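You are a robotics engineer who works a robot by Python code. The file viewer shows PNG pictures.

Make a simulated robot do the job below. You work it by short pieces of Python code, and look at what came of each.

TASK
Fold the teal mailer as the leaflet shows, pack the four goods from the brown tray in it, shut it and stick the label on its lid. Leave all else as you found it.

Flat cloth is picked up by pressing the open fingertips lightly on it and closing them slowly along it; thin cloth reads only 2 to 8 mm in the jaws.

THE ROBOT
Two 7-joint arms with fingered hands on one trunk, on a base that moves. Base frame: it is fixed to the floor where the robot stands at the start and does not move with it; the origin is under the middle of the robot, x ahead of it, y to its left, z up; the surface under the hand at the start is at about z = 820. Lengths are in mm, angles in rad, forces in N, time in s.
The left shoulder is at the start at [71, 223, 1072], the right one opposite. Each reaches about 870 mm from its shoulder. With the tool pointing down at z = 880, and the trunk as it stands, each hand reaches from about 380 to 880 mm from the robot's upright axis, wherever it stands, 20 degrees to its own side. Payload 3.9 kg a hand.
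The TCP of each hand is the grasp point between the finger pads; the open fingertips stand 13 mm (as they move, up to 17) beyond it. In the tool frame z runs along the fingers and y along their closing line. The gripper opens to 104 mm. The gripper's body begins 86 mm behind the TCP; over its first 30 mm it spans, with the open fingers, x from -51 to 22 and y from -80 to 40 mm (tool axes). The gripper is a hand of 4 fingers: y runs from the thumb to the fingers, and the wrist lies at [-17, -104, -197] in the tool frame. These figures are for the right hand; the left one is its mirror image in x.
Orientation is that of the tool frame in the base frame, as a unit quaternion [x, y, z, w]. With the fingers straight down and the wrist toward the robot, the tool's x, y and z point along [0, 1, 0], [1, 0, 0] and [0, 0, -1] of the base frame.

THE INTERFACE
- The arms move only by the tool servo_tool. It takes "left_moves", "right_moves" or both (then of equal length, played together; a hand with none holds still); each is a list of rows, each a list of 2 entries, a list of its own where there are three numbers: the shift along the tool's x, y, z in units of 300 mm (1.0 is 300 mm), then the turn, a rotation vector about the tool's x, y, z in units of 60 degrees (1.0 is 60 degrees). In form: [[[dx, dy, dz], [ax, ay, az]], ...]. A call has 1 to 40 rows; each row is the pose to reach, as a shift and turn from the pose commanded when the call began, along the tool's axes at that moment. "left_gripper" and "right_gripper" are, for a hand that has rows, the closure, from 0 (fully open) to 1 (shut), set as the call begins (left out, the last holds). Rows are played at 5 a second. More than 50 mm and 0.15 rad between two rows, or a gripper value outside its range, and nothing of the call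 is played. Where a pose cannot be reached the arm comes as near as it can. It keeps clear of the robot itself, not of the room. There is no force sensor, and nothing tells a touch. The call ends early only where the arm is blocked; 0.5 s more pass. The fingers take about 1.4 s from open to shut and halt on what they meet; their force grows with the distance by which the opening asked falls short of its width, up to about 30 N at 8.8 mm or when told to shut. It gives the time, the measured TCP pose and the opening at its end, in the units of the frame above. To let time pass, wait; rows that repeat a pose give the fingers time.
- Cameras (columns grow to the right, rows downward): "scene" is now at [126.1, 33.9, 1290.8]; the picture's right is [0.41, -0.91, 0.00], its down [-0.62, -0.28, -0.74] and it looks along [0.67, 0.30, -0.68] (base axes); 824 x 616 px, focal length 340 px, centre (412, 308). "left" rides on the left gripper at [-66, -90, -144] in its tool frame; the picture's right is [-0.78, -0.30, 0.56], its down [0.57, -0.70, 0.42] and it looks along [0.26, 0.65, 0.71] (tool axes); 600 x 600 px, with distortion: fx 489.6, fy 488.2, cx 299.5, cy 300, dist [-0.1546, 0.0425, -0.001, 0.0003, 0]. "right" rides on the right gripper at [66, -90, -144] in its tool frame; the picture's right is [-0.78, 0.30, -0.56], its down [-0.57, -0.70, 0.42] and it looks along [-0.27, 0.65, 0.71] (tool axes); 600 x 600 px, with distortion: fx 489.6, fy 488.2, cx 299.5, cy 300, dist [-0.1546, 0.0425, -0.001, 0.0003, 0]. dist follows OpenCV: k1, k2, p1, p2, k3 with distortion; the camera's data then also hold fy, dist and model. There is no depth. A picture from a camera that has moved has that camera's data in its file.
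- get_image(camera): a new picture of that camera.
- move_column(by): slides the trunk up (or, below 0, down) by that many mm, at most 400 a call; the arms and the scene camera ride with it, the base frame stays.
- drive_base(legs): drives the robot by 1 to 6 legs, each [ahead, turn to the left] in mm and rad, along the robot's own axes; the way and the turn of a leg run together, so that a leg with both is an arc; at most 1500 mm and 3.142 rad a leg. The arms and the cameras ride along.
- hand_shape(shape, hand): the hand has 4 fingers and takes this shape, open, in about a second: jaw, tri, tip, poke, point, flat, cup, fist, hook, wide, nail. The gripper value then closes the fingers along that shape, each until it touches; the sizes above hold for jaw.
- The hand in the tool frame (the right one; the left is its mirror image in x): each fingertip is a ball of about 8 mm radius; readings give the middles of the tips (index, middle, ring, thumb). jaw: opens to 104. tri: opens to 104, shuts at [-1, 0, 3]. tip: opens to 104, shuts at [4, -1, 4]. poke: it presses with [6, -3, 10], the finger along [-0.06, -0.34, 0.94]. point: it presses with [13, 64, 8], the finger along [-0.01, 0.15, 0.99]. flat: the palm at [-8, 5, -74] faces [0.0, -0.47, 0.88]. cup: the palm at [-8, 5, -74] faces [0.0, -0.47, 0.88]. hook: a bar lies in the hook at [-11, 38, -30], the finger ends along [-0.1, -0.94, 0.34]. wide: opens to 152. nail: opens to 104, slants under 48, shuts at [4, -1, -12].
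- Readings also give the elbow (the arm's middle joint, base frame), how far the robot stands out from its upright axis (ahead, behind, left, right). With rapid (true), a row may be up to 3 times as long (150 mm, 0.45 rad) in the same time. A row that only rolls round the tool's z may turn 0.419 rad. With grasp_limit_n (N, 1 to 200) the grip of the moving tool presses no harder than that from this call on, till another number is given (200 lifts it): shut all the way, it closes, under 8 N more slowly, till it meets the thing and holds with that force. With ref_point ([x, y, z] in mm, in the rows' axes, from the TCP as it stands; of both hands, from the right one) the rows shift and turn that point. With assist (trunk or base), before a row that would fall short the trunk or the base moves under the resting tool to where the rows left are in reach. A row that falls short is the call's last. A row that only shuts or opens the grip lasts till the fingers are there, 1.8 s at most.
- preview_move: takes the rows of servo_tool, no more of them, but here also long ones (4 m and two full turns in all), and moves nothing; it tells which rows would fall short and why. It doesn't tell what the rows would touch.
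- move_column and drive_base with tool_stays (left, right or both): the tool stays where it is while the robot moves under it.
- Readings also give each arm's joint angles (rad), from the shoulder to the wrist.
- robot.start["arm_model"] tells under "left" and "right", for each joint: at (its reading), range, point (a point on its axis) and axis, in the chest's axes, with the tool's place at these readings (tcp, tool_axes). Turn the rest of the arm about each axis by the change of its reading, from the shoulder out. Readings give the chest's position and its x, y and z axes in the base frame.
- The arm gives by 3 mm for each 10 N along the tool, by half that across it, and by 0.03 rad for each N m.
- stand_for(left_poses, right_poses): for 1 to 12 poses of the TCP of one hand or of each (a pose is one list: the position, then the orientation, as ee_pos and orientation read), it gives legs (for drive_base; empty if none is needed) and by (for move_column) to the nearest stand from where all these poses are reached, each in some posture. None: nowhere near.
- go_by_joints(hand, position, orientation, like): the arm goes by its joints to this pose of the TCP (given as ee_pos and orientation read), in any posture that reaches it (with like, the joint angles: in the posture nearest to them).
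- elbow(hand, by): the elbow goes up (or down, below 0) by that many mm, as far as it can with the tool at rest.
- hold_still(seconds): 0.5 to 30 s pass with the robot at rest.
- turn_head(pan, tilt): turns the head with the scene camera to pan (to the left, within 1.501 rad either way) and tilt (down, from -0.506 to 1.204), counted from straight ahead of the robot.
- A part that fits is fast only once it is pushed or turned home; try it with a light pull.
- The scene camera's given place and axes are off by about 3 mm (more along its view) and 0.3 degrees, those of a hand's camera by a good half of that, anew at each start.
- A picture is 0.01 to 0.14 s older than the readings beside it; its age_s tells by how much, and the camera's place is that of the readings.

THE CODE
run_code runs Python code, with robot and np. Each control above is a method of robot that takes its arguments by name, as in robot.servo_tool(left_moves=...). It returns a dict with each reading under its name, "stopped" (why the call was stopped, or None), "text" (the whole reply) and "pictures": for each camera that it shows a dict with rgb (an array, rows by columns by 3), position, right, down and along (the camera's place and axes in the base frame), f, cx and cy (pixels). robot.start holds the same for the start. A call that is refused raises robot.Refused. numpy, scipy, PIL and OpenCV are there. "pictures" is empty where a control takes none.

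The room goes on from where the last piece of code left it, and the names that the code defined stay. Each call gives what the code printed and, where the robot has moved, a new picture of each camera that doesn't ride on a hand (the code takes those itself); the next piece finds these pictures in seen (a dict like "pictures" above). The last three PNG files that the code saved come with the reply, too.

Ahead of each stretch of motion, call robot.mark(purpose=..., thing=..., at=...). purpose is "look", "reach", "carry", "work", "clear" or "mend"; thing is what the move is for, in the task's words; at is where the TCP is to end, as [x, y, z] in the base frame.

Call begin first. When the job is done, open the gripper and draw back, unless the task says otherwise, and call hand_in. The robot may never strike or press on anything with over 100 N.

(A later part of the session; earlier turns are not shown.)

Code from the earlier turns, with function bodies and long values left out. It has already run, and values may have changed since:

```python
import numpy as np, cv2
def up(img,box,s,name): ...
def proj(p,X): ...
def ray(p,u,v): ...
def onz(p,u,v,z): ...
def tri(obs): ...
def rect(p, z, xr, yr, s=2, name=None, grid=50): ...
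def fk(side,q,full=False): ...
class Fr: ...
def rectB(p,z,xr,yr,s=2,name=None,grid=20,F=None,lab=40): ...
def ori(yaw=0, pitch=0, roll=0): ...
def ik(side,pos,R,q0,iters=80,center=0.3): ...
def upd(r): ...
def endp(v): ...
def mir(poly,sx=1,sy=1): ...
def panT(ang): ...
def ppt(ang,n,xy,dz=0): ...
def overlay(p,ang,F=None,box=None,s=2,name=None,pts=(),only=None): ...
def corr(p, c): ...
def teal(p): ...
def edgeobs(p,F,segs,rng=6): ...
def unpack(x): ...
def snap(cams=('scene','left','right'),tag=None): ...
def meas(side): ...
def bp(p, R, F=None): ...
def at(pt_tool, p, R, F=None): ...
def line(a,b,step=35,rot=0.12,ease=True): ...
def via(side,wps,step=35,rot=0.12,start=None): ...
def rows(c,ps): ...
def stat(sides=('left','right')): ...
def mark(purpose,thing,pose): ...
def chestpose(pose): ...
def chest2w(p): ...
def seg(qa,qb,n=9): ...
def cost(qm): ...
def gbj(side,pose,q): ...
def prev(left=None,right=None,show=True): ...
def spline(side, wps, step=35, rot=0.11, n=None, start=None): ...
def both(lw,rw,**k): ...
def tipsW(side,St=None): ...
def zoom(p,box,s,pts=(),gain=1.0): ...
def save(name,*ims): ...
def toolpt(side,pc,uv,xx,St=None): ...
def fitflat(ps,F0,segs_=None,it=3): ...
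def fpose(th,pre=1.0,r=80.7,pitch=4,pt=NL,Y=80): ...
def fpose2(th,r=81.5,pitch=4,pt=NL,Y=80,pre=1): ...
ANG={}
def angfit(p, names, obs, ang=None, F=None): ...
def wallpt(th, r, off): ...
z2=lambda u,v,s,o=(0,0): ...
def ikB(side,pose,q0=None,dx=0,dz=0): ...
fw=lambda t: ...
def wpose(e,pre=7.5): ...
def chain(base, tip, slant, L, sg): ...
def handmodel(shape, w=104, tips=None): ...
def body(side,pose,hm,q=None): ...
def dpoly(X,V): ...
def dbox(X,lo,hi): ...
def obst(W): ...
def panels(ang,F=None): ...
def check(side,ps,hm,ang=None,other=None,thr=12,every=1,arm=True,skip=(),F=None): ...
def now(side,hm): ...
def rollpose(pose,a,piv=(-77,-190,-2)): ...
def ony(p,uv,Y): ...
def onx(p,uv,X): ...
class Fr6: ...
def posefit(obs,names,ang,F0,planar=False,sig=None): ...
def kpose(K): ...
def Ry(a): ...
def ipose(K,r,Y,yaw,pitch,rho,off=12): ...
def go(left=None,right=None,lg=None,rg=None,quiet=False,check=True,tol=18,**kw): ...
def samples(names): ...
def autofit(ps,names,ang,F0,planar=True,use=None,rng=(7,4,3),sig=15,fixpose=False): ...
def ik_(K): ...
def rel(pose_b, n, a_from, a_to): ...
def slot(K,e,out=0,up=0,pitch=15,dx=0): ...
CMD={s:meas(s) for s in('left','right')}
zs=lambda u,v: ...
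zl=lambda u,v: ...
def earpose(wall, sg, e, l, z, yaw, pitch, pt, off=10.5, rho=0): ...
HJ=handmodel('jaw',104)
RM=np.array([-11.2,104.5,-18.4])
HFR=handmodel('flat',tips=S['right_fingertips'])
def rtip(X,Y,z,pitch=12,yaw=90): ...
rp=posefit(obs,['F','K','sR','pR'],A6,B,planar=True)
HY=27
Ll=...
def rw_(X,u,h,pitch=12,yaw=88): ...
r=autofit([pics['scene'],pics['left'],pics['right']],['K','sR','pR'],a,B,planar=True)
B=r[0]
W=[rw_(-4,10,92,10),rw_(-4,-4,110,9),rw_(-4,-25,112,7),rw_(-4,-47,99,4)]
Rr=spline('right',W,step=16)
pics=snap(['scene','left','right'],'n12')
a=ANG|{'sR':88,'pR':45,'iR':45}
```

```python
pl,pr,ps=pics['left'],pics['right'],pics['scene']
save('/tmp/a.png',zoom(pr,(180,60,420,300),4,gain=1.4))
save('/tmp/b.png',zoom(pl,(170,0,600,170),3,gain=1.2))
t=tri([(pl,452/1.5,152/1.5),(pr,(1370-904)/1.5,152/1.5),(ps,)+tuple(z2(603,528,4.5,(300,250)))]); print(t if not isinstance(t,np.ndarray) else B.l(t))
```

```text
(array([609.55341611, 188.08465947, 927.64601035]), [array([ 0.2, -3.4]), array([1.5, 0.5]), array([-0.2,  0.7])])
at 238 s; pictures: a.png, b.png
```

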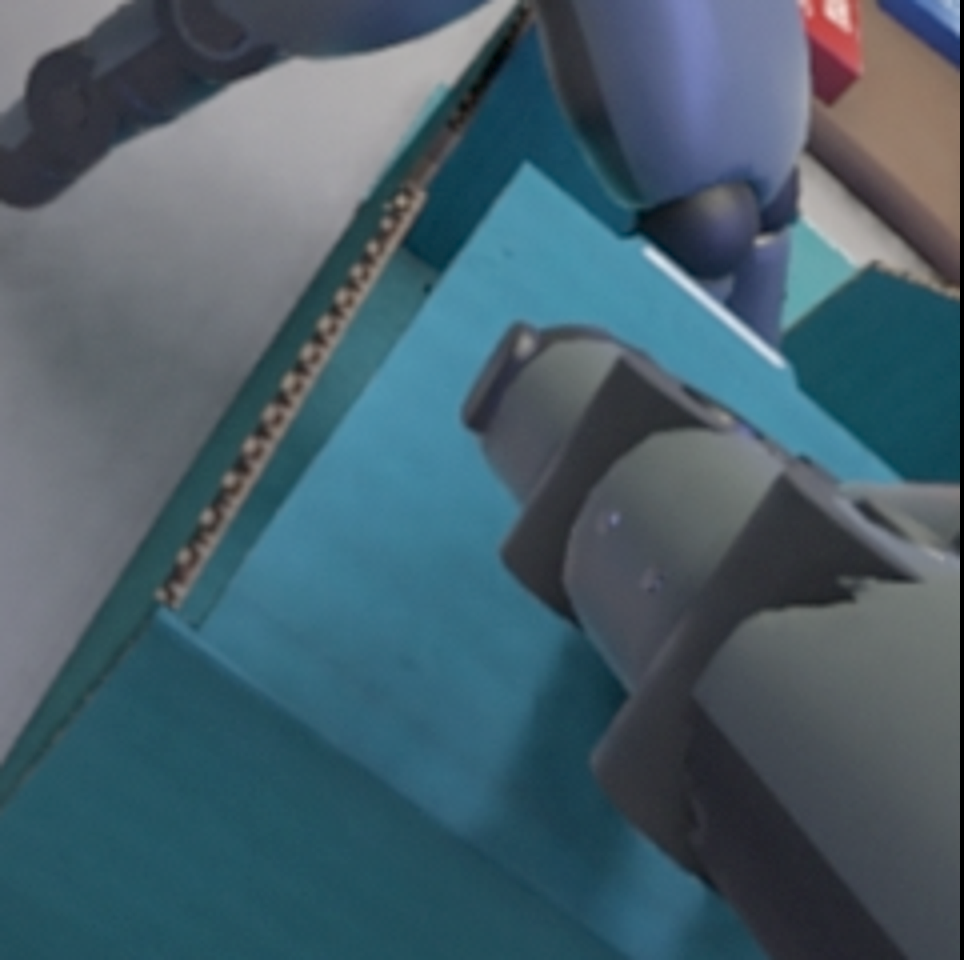

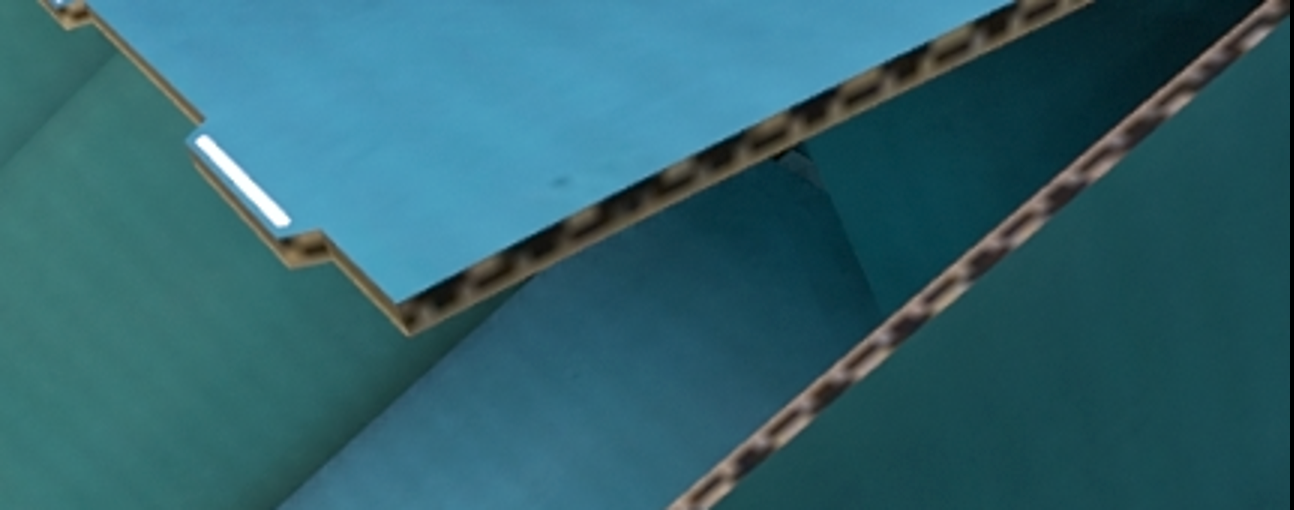

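```python
print(B.l(t[0]))
Rr=spline('right',[bp((-12,-119.7-42,101),ori(89,0))],n=2)
mark('work','teal mailer right inner panel',Rr[-1])
go(right=Rr)
upd(robot.hand_shape(shape='jaw',hand='right')); stat(['right'])
pics=snap(['scene','left','right'],'n13')
a=ANG|{'sR':70,'pR':45,'iR':45}
save('/tmp/a.png',overlay(pics['scene'],a,B,box=(300,250,560,430),s=4.5))
save('/tmp/b.png',overlay(pics['left'],a,B,s=1.5),overlay(pics['right'],a,B,s=1.5))
```

```text
[-70.34888438 -38.88230434 106.10663609]
r tcp [ -12.4 -162.9  101.7] err [-0.4 -1.2  0.7] rot [ 0.5 -0.3 -0.1] w 0.0 q [ 0.82  1.1  -0.82  1.8   1.85 -1.21 -0.96]
   tips [[16.0, 91.4, -19.5], [-11.1, 104.9, -19.4], [-38.8, 96.6, -24.9], [40.1, 56.9, -47.1]] 
   inB [[-26.8, -71.4, 121.8], [0.6, -58.4, 122.0], [28.1, -67.3, 127.6], [-51.7, -105.7, 149.0]]
r tcp [ -13.1 -161.5  102.9] err [-1.1  0.2  1.9] rot [ 0.6 -0.3 -0.2] w 97.9 q [ 0.82  1.1  -0.82  1.8   1.86 -1.21 -0.96]
   tips [[12.0, 59.7, 2.2], [-11.5, 67.6, 2.1], [-34.6, 65.6, -2.2], [10.7, -51.1, 4.0]] 
   inB [[-23.9, -101.5, 101.2], [-0.2, -94.2, 101.5], [22.8, -96.7, 105.9], [-24.9, -212.3, 98.3]]
at 242 s; pictures: scene, a.png, b.png
```

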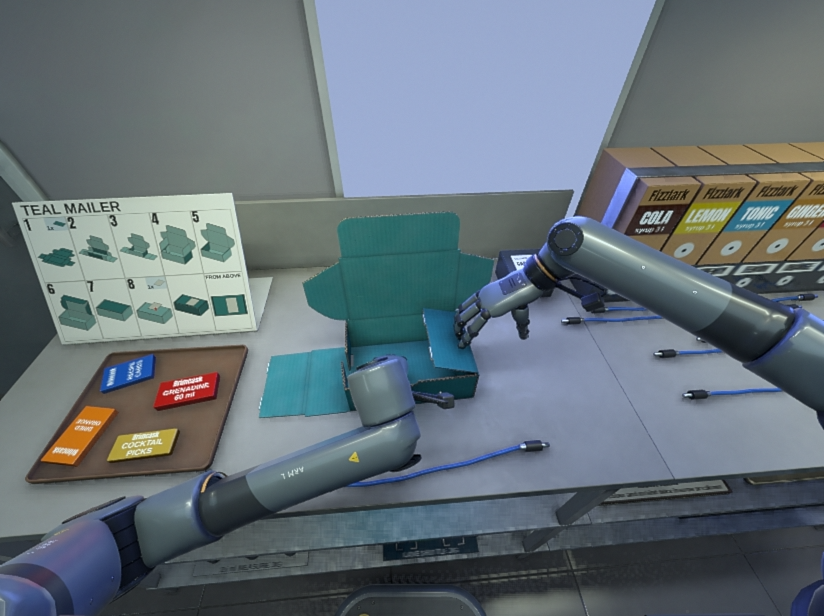

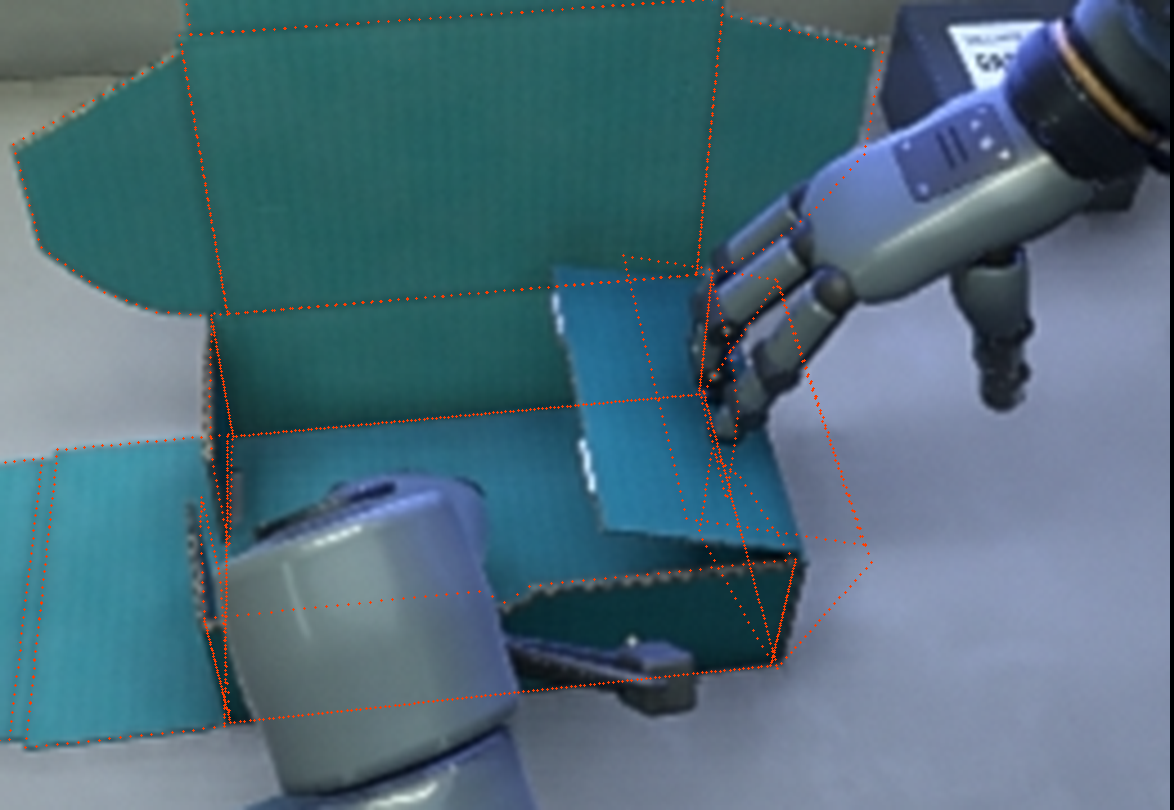

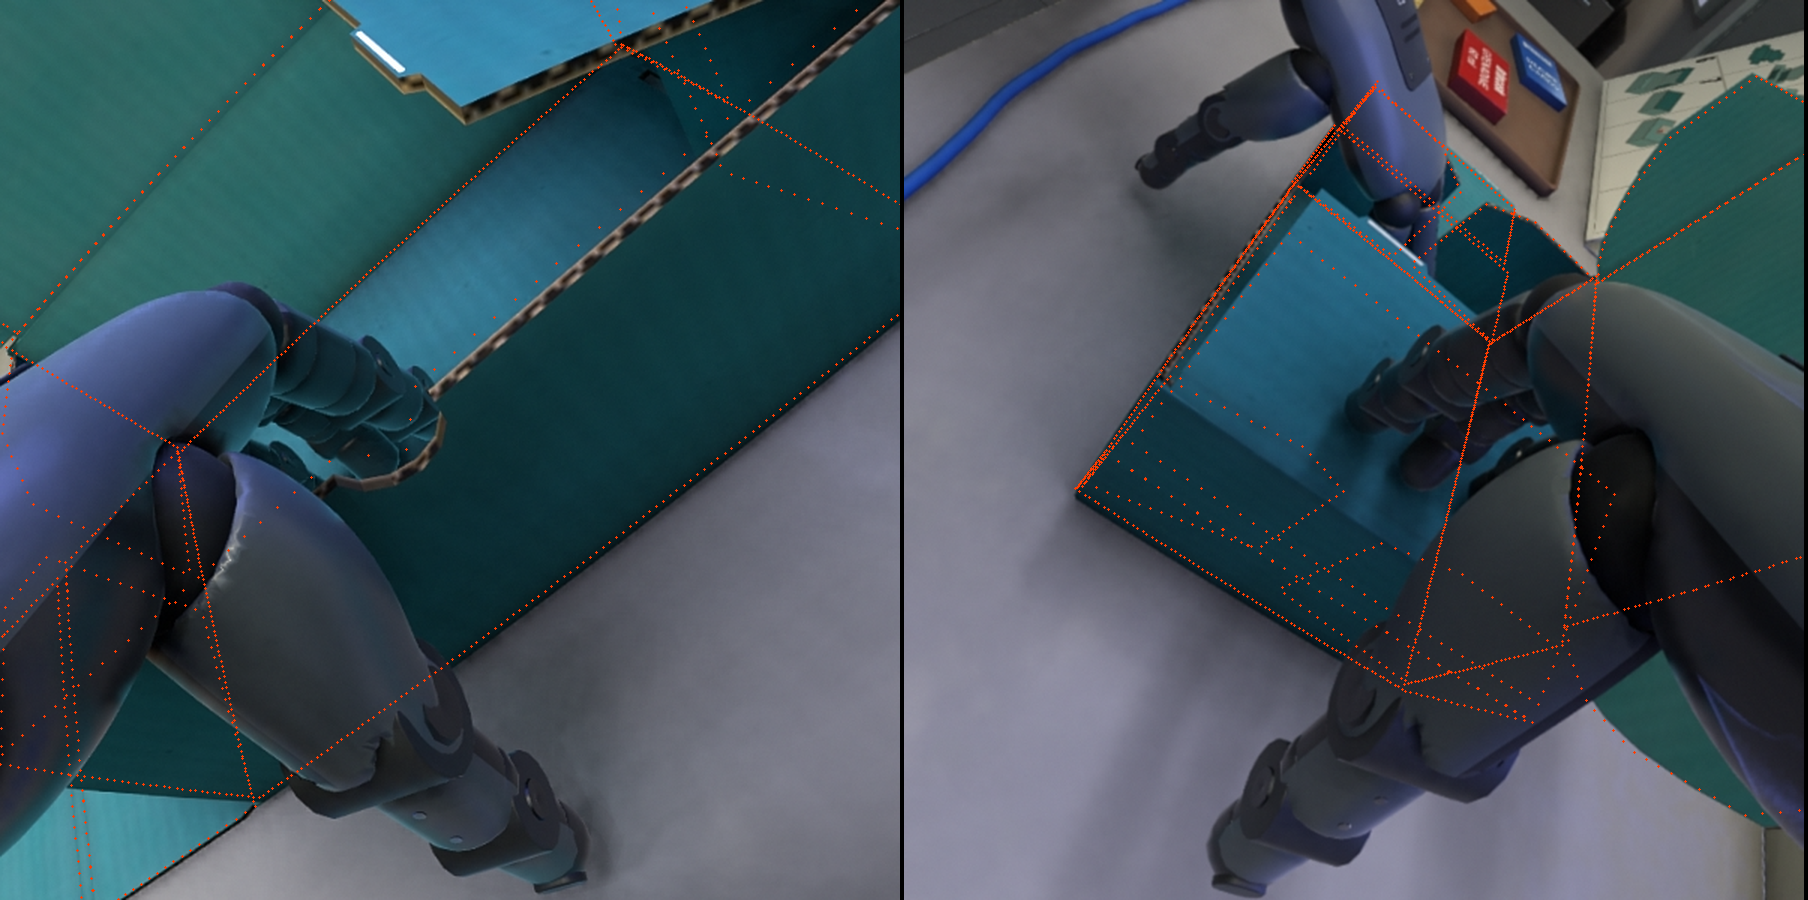

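```python
def jawpose(sg,T,F,X=-11,yawd=0):
    # sg=-1 right side wall, +1 left; T,F in (s inward, h)
    T=np.array(T,float);F=np.array(F,float); d=F-T; w=np.linalg.norm(d); psi=np.degrees(np.arctan2(d[1],d[0]))
    m=(T+F)/2
    P_=at(np.array([0,0,2.8]),(X,sg*(119.7-m[0]),m[1]),ori(-sg*(90-yawd),psi))
    return P_,float(np.clip(1-(w-16)/104,0,1)),psi
S1,c1,psi=jawpose(-1,(-11,50),(60,91),yawd=1); print(np.round(B.l(S1[0])),c1,psi)
p0r=B.l(CMD['right'][0]); p1r=B.l(S1[0])
Rr=[bp(p0r+(p1r-p0r)*t+np.array([0,0,dz]),ori(89,psi*t)) for t,dz in ((0.25,1),(0.5,2),(0.75,2),(1,0))]
check('right',Rr[-1:],handmodel('jaw',w=66),ang=ANG|{'sR':90,'pR':45,'iR':45},thr=12,other=now('left',HJ))
mark('work','teal mailer right inner panel',Rr[-1])
go(right=Rr,rg=c1,grasp_limit_n=200)
pics=snap(['scene','left','right'],'n14')
a=ANG|{'sR':90,'pR':50,'iR':45}
save('/tmp/a.png',overlay(pics['scene'],a,B,box=(300,250,560,430),s=4.5))
save('/tmp/b.png',overlay(pics['left'],a,B,s=1.5),overlay(pics['right'],a,B,s=1.5))
```

```text
[-11. -97.  73.] 0.3655018848934757 30.004920870824012
right jm 0.69 {'sR': (1, 't2', 0), 'iR': (-8, 'm2', 0)}
r tcp [-12.2 -97.6  72.5] err [-1.1 -1.  -0.5] rot [-0.  -0.1 -0.1] w 64.6 q [ 0.62  0.9  -0.65  1.59  2.19 -1.14 -1.34]
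   tips [[10.8, 41.4, 3.6], [-10.9, 40.5, 3.2], [-33.0, 40.6, 0.2], [-0.6, -40.8, 3.1]] 
   inB [[-22.3, -59.7, 90.0], [-0.6, -61.1, 90.0], [21.5, -63.0, 92.6], [-12.2, -131.4, 49.4]]
at 246 s; pictures: scene, a.png, b.png
```

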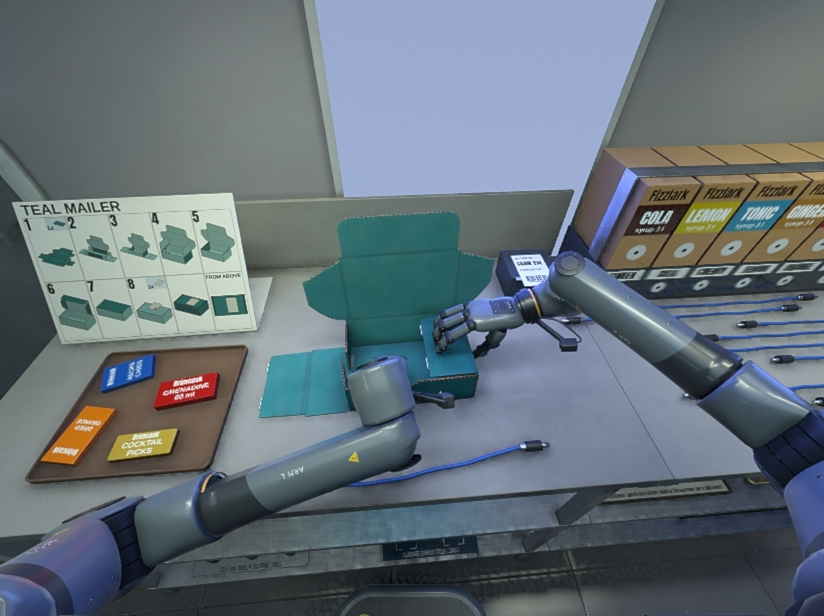

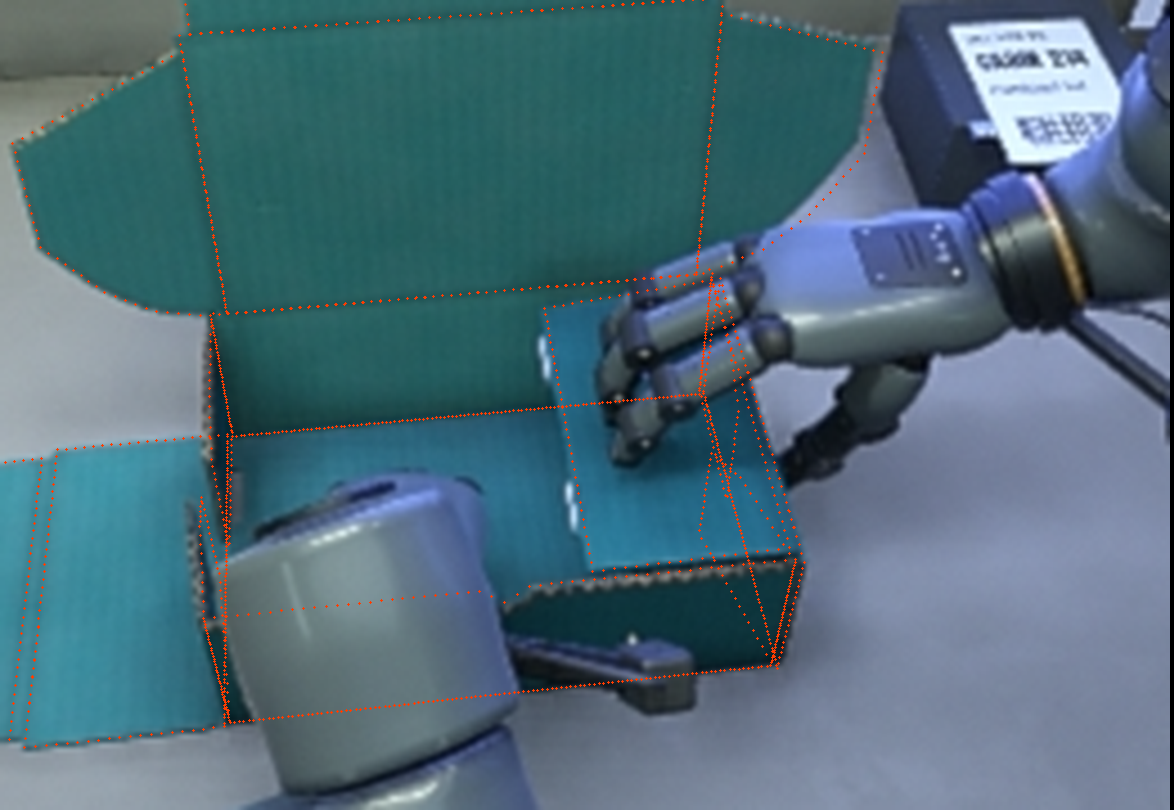

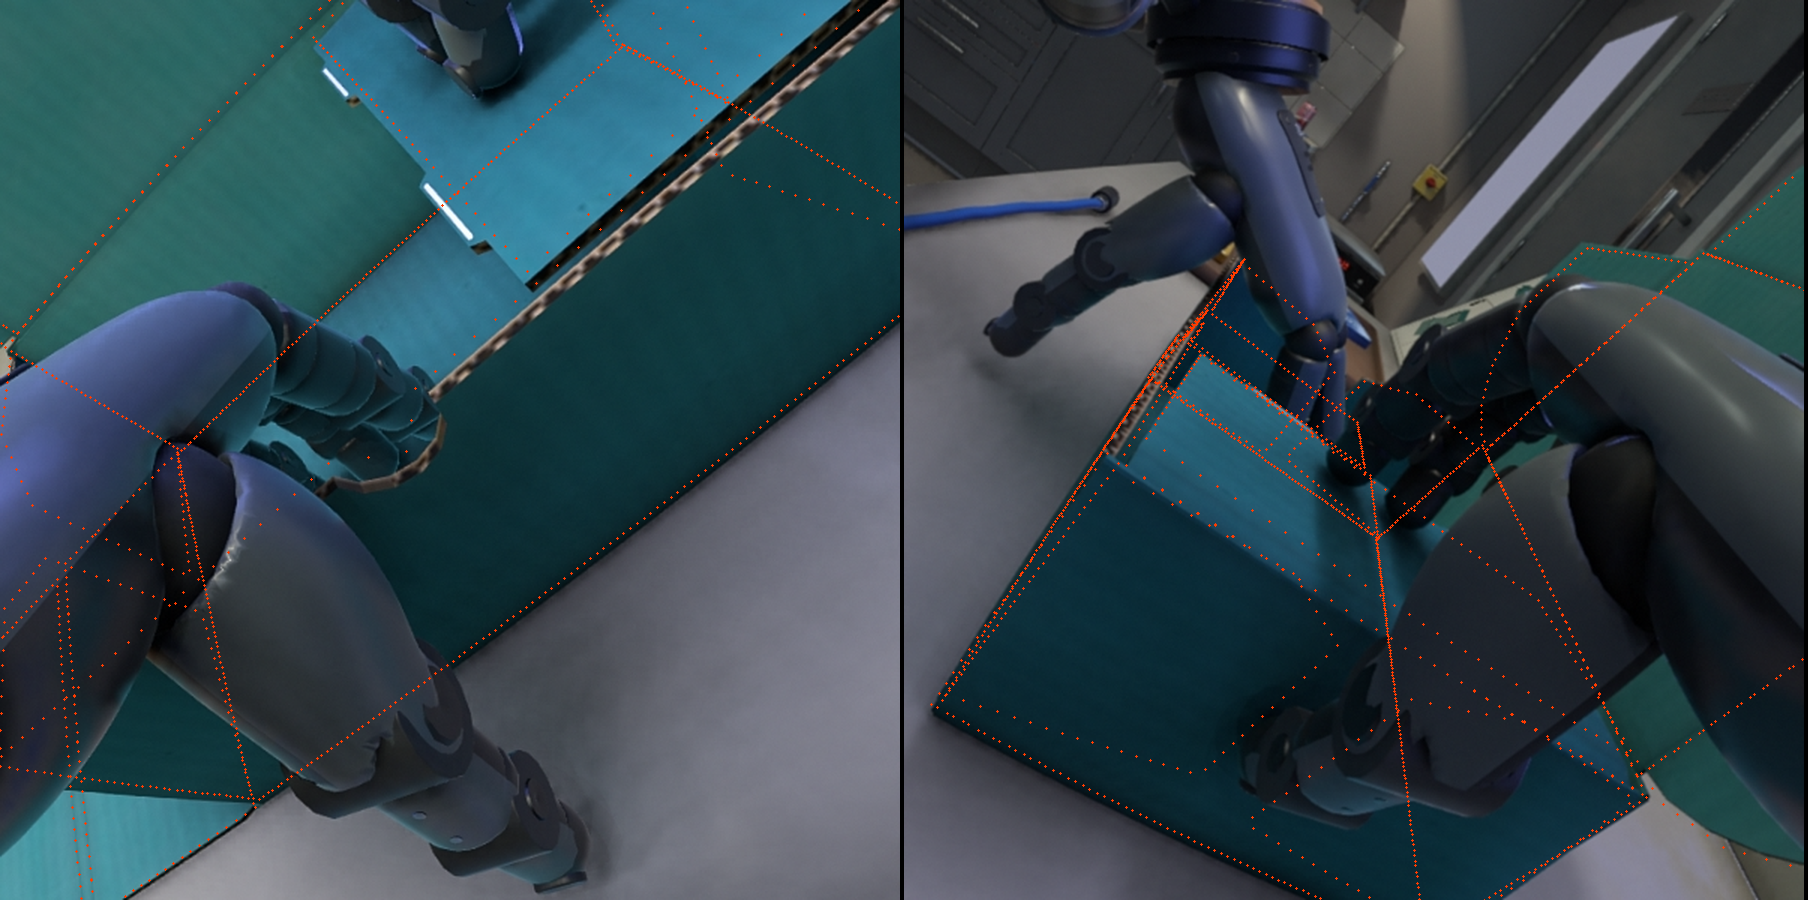

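```python
S2,c2,psi2=jawpose(-1,(-11,40),(48,47),yawd=1); print(np.round(B.l(S2[0])),c2,psi2)
Rr=spline('right',[S2],n=5)
go(right=Rr,rg=c2)
pics=snap(['scene','left','right'],'n15')
a=ANG|{'sR':90,'pR':70,'iR':72}
save('/tmp/a.png',overlay(pics['scene'],a,B,box=(300,250,560,430),s=4.5))
save('/tmp/b.png',overlay(pics['left'],a,B,s=1.5),overlay(pics['right'],a,B,s=1.5))
```

```text
[ -11. -102.   46.] 0.5825595854802712 6.766174822553061
r tcp [ -12.6 -102.1   46.4] err [-1.6 -0.6  0.1] rot [ 0. -0. -0.] w 44.9 q [ 0.79  0.96 -0.9   1.74  1.83 -1.07 -1.01]
   tips [[8.4, 30.3, 4.4], [-10.8, 30.9, 2.8], [-32.5, 29.8, 0.6], [0.3, -28.8, 1.6]] 
   inB [[-20.5, -71.3, 45.6], [-1.3, -71.3, 47.2], [20.4, -73.0, 49.3], [-13.4, -130.5, 41.4]]
at 251 s; pictures: scene, a.png, b.png
```

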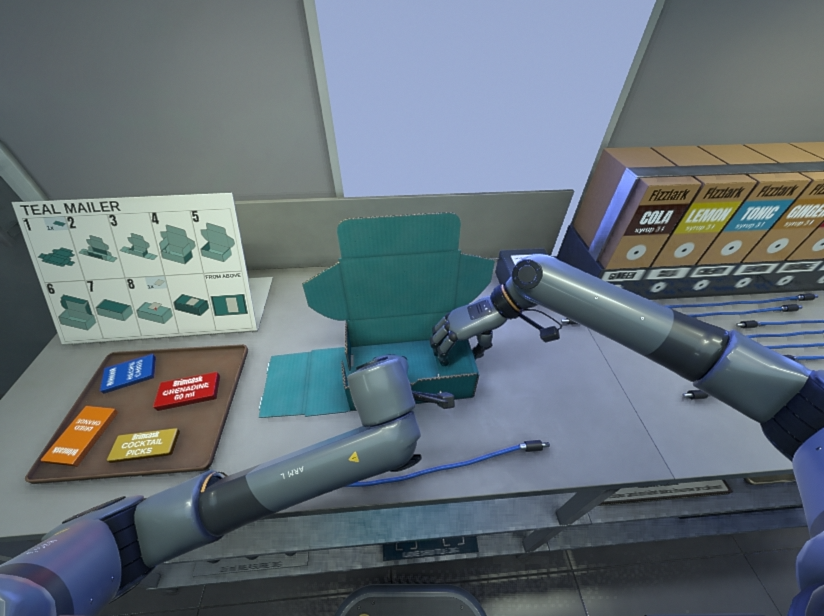

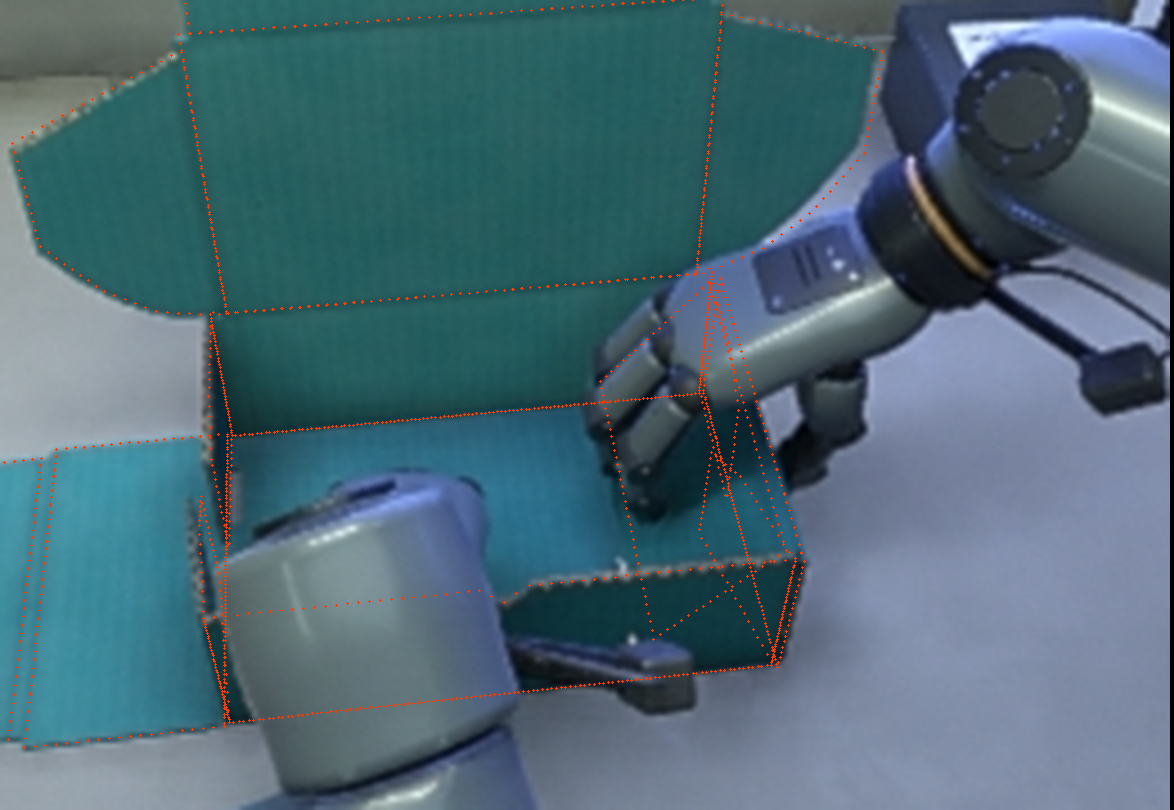

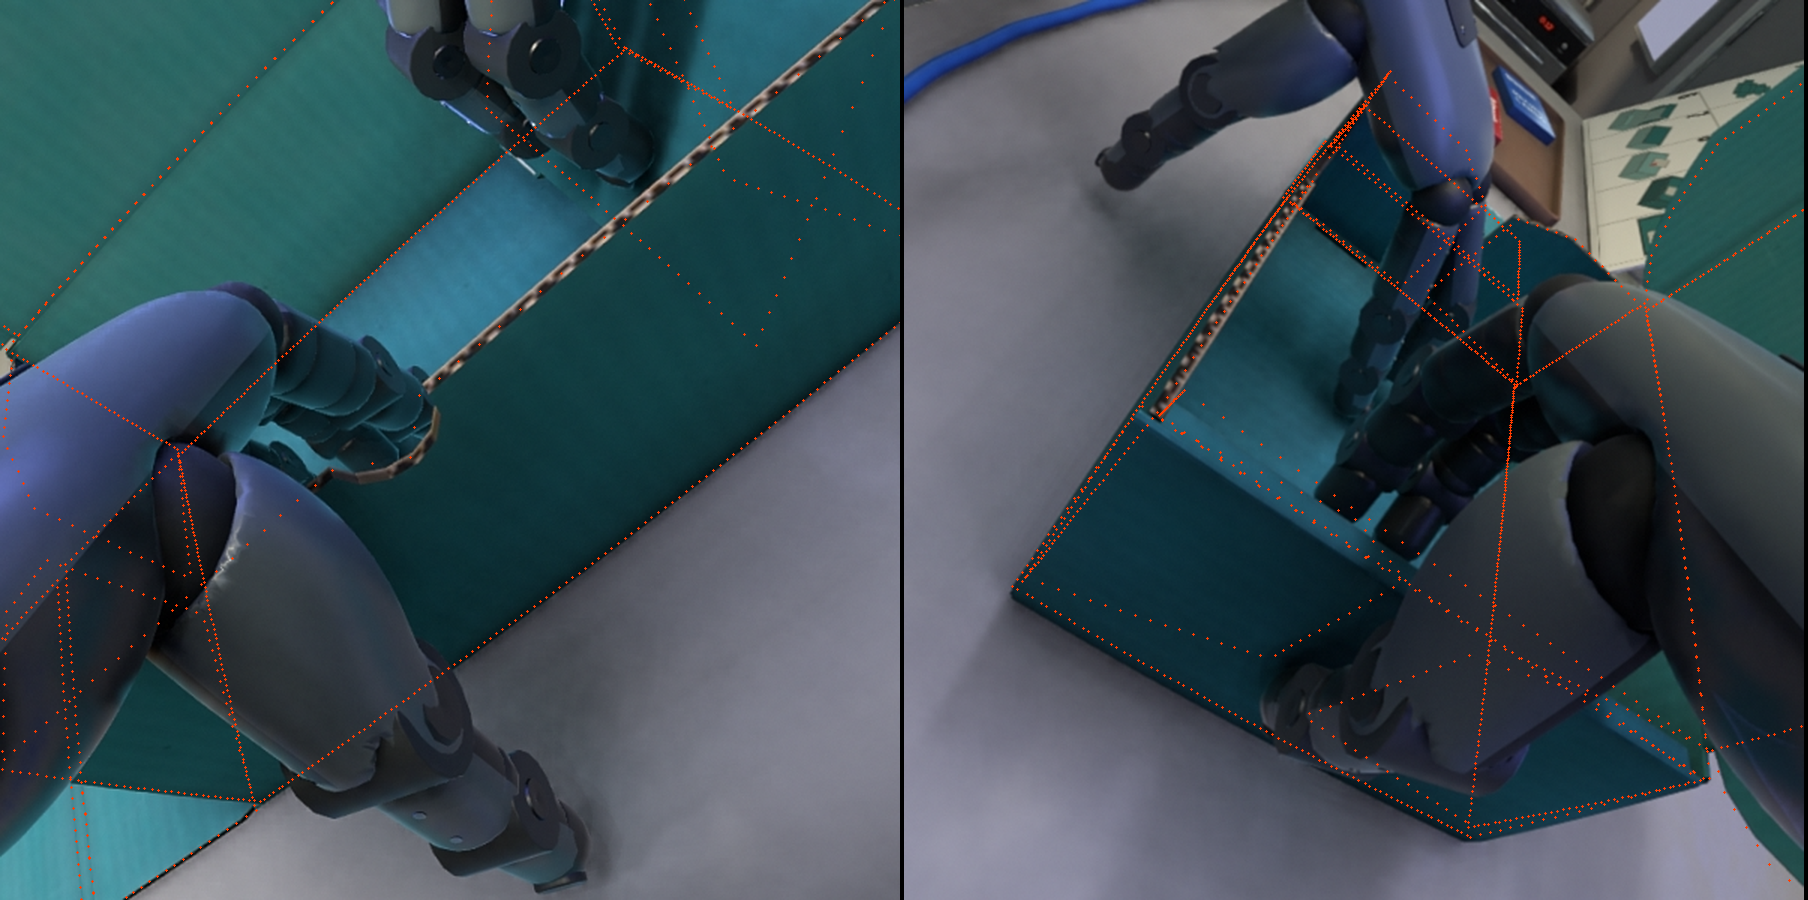

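```python
S3,c3,psi3=jawpose(-1,(-10,27),(17,27),yawd=0); print(np.round(B.l(S3[0])),c3,psi3)
Rr=spline('right',[S3],n=3)+[S3]*3
go(right=Rr,rg=1.0,grasp_limit_n=200)
pics=snap(['scene','left','right'],'n16')
a=ANG|{'sR':90,'pR':90,'iR':90}
save('/tmp/a.png',overlay(pics['scene'],a,B,box=(300,250,560,430),s=4.5))
save('/tmp/b.png',overlay(pics['left'],a,B,s=1.5),overlay(pics['right'],a,B,s=1.5))
```

```text
[ -11. -116.   30.] 0.8942307692307693 0.0
r tcp [ -11.  -114.3   35.3] err [0.  1.9 5.5] rot [ 0.3 -0.4  0.2] w 26.7 q [ 0.83  0.96 -0.96  1.74  1.74 -1.1  -0.96]
   tips [[9.0, 19.4, 2.4], [-11.0, 20.2, 3.5], [-31.1, 19.5, 0.3], [0.7, -15.0, 0.0]] 
   inB [[-20.0, -94.9, 32.9], [0.0, -94.0, 31.9], [20.1, -94.7, 35.3], [-11.6, -129.3, 35.2]]
at 256 s; pictures: scene, a.png, b.png
```

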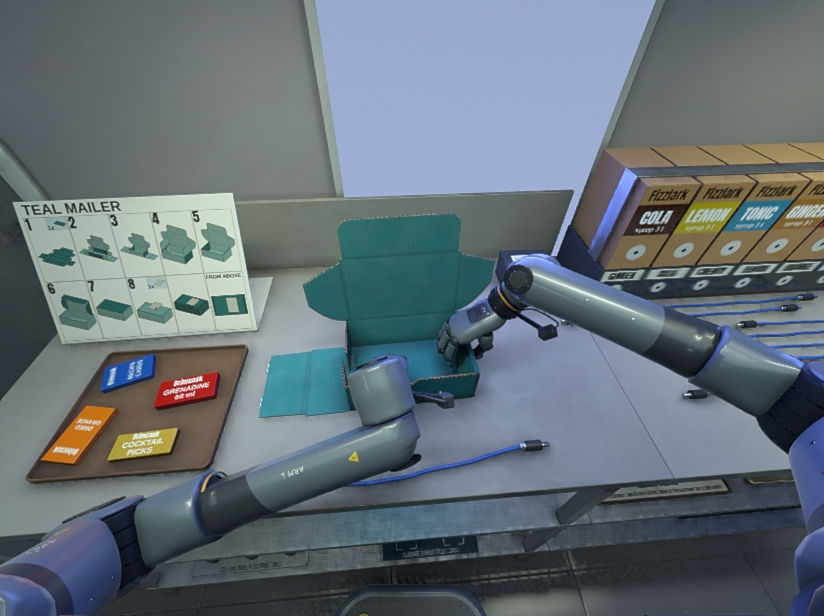

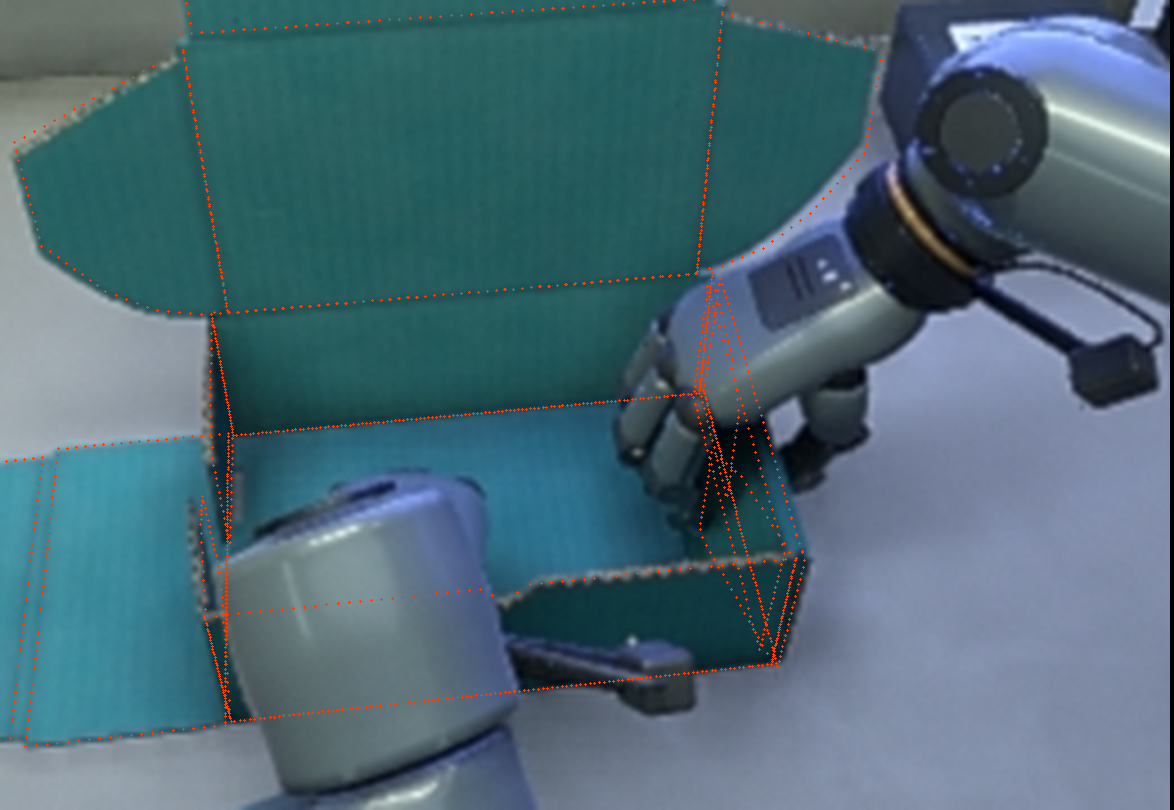

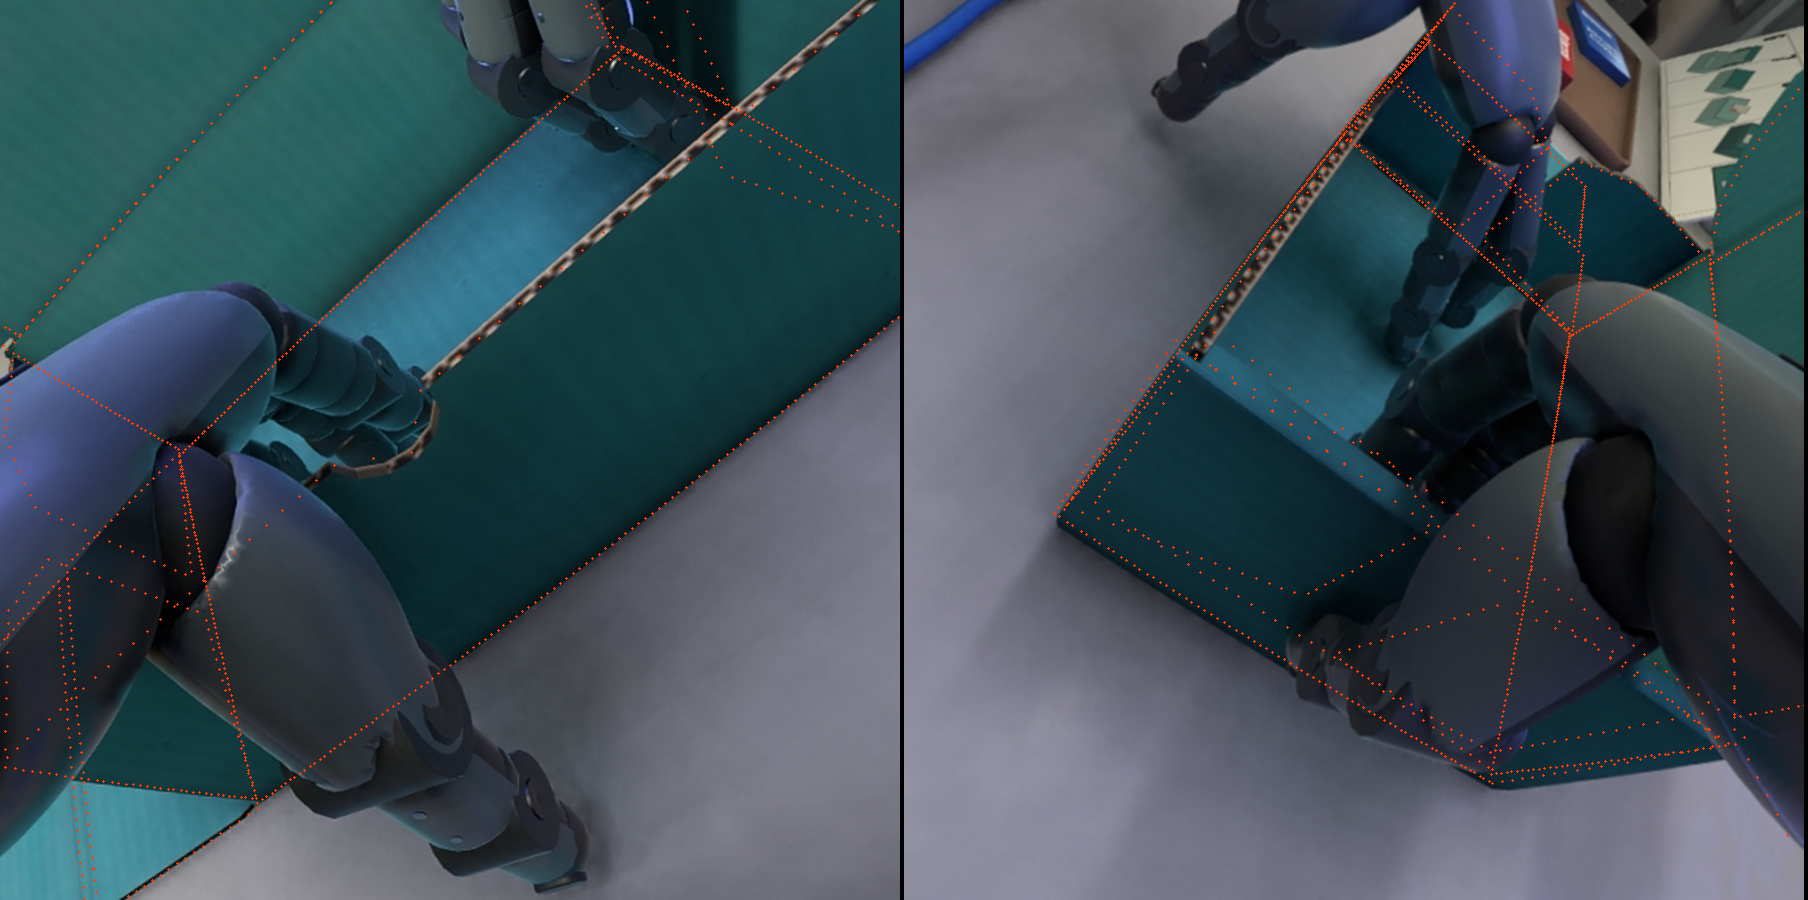

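```python
p2=snap(['scene','left','right'],'n17')
save('/tmp/a.png',zoom(pics['scene'],(420,320,500,410),7,gain=1.6),zoom(p2['scene'],(420,320,500,410),7,gain=1.6))
save('/tmp/b.png',zoom(pics['left'],(280,0,600,200),2.8,gain=1.6),zoom(p2['left'],(280,0,600,200),2.8,gain=1.6))
save('/tmp/c.png',zoom(pics['right'],(150,200,450,560),2.8,gain=1.8),zoom(p2['right'],(150,200,450,560),2.8,gain=1.8))
```

```text
at 258 s; pictures: a.png, b.png, c.png
```

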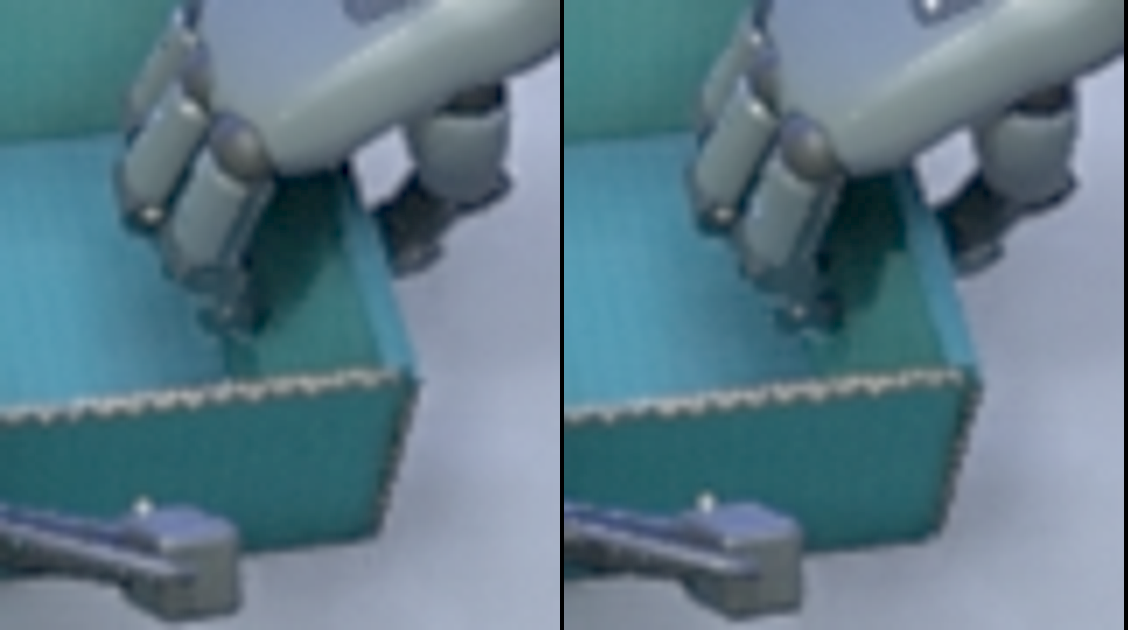

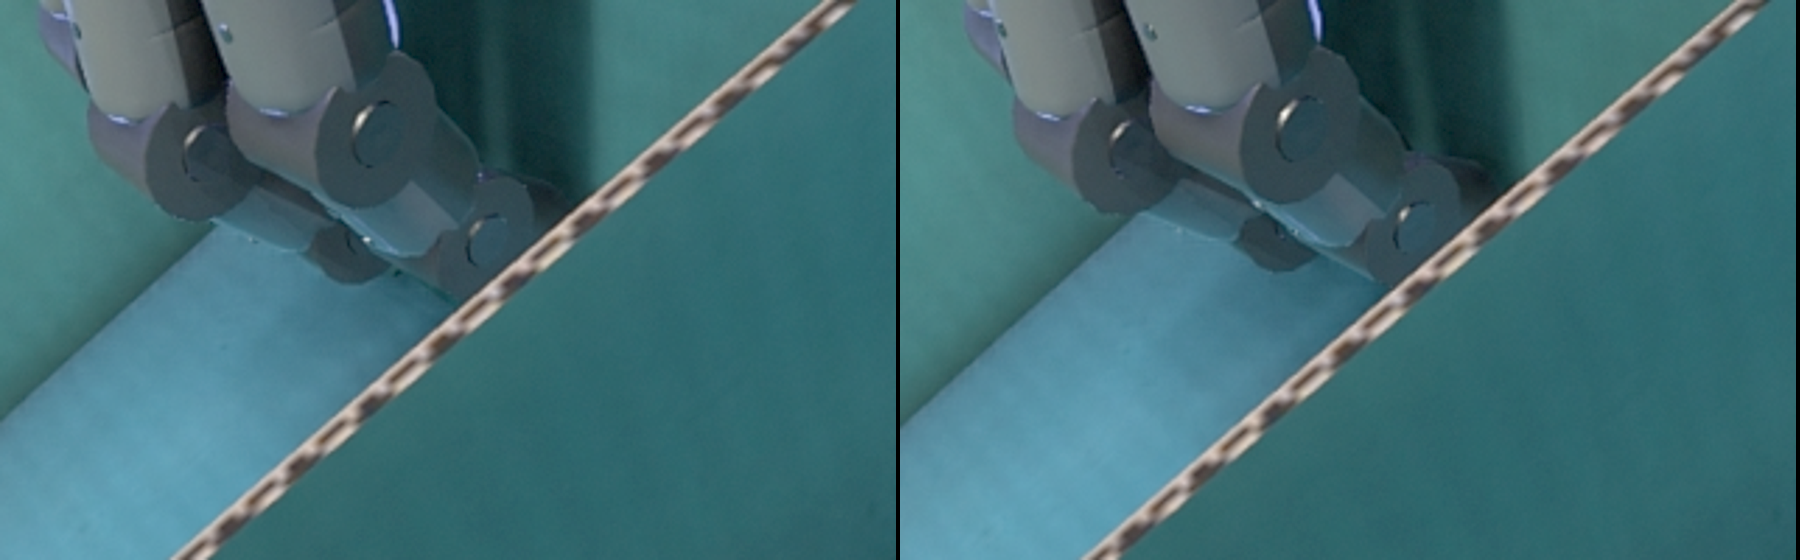

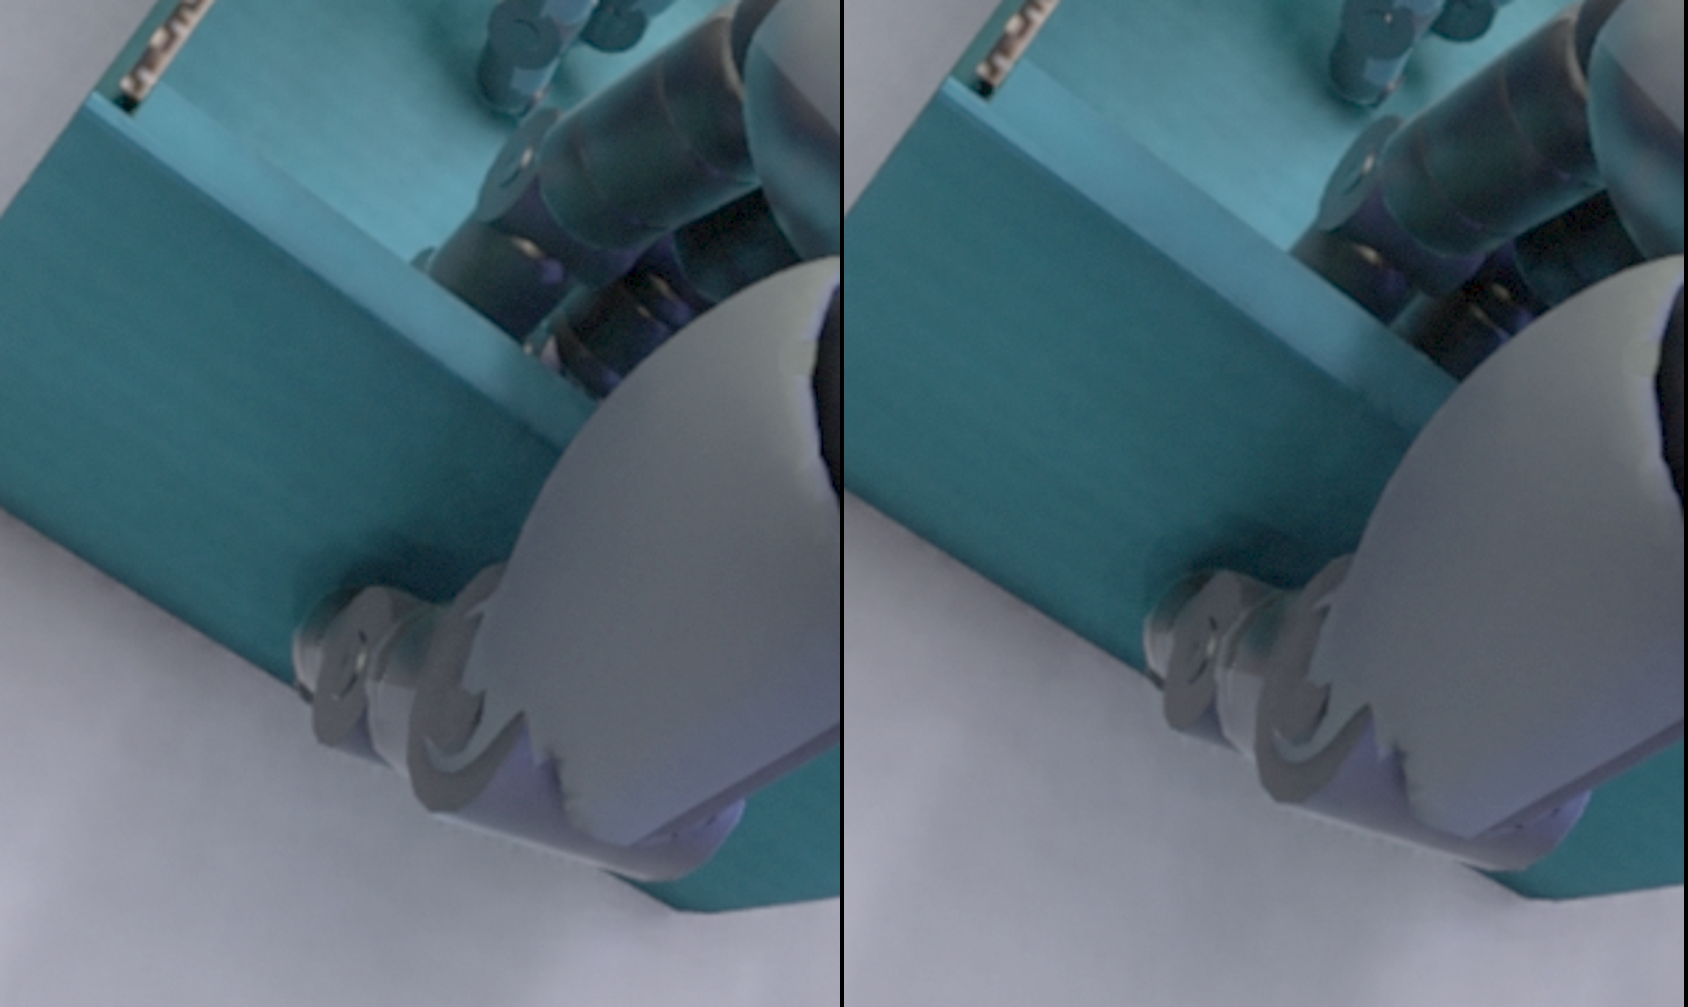

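```python
P_=bp(B.l(S3[0])+np.array([0,0,8]),ori(90,0))
go(right=[P_]*4)
pics=snap(['scene','left','right'],'n18')
save('/tmp/a.png',zoom(pics['scene'],(420,320,500,410),7,gain=1.6),zoom(pics['left'],(280,0,600,200),2.8,gain=1.6))
save('/tmp/c.png',zoom(pics['right'],(50,150,550,600),2,gain=1.8))
```

```text
r tcp [ -12.1 -120.1   34.9] err [-1.1 -3.9 -2.9] rot [-0.3 -0.  -0.1] w 11.7 q [ 0.83  0.96 -0.96  1.74  1.73 -1.11 -0.96]
   tips [[7.4, 10.6, 2.9], [-10.9, 10.9, 2.1], [-31.0, 13.3, -0.8], [-1.4, -8.7, 0.4]] 
   inB [[-19.5, -109.5, 31.9], [-1.2, -109.2, 32.7], [18.9, -106.8, 35.6], [-10.7, -128.8, 34.5]]
at 263 s; pictures: scene, a.png, c.png
```

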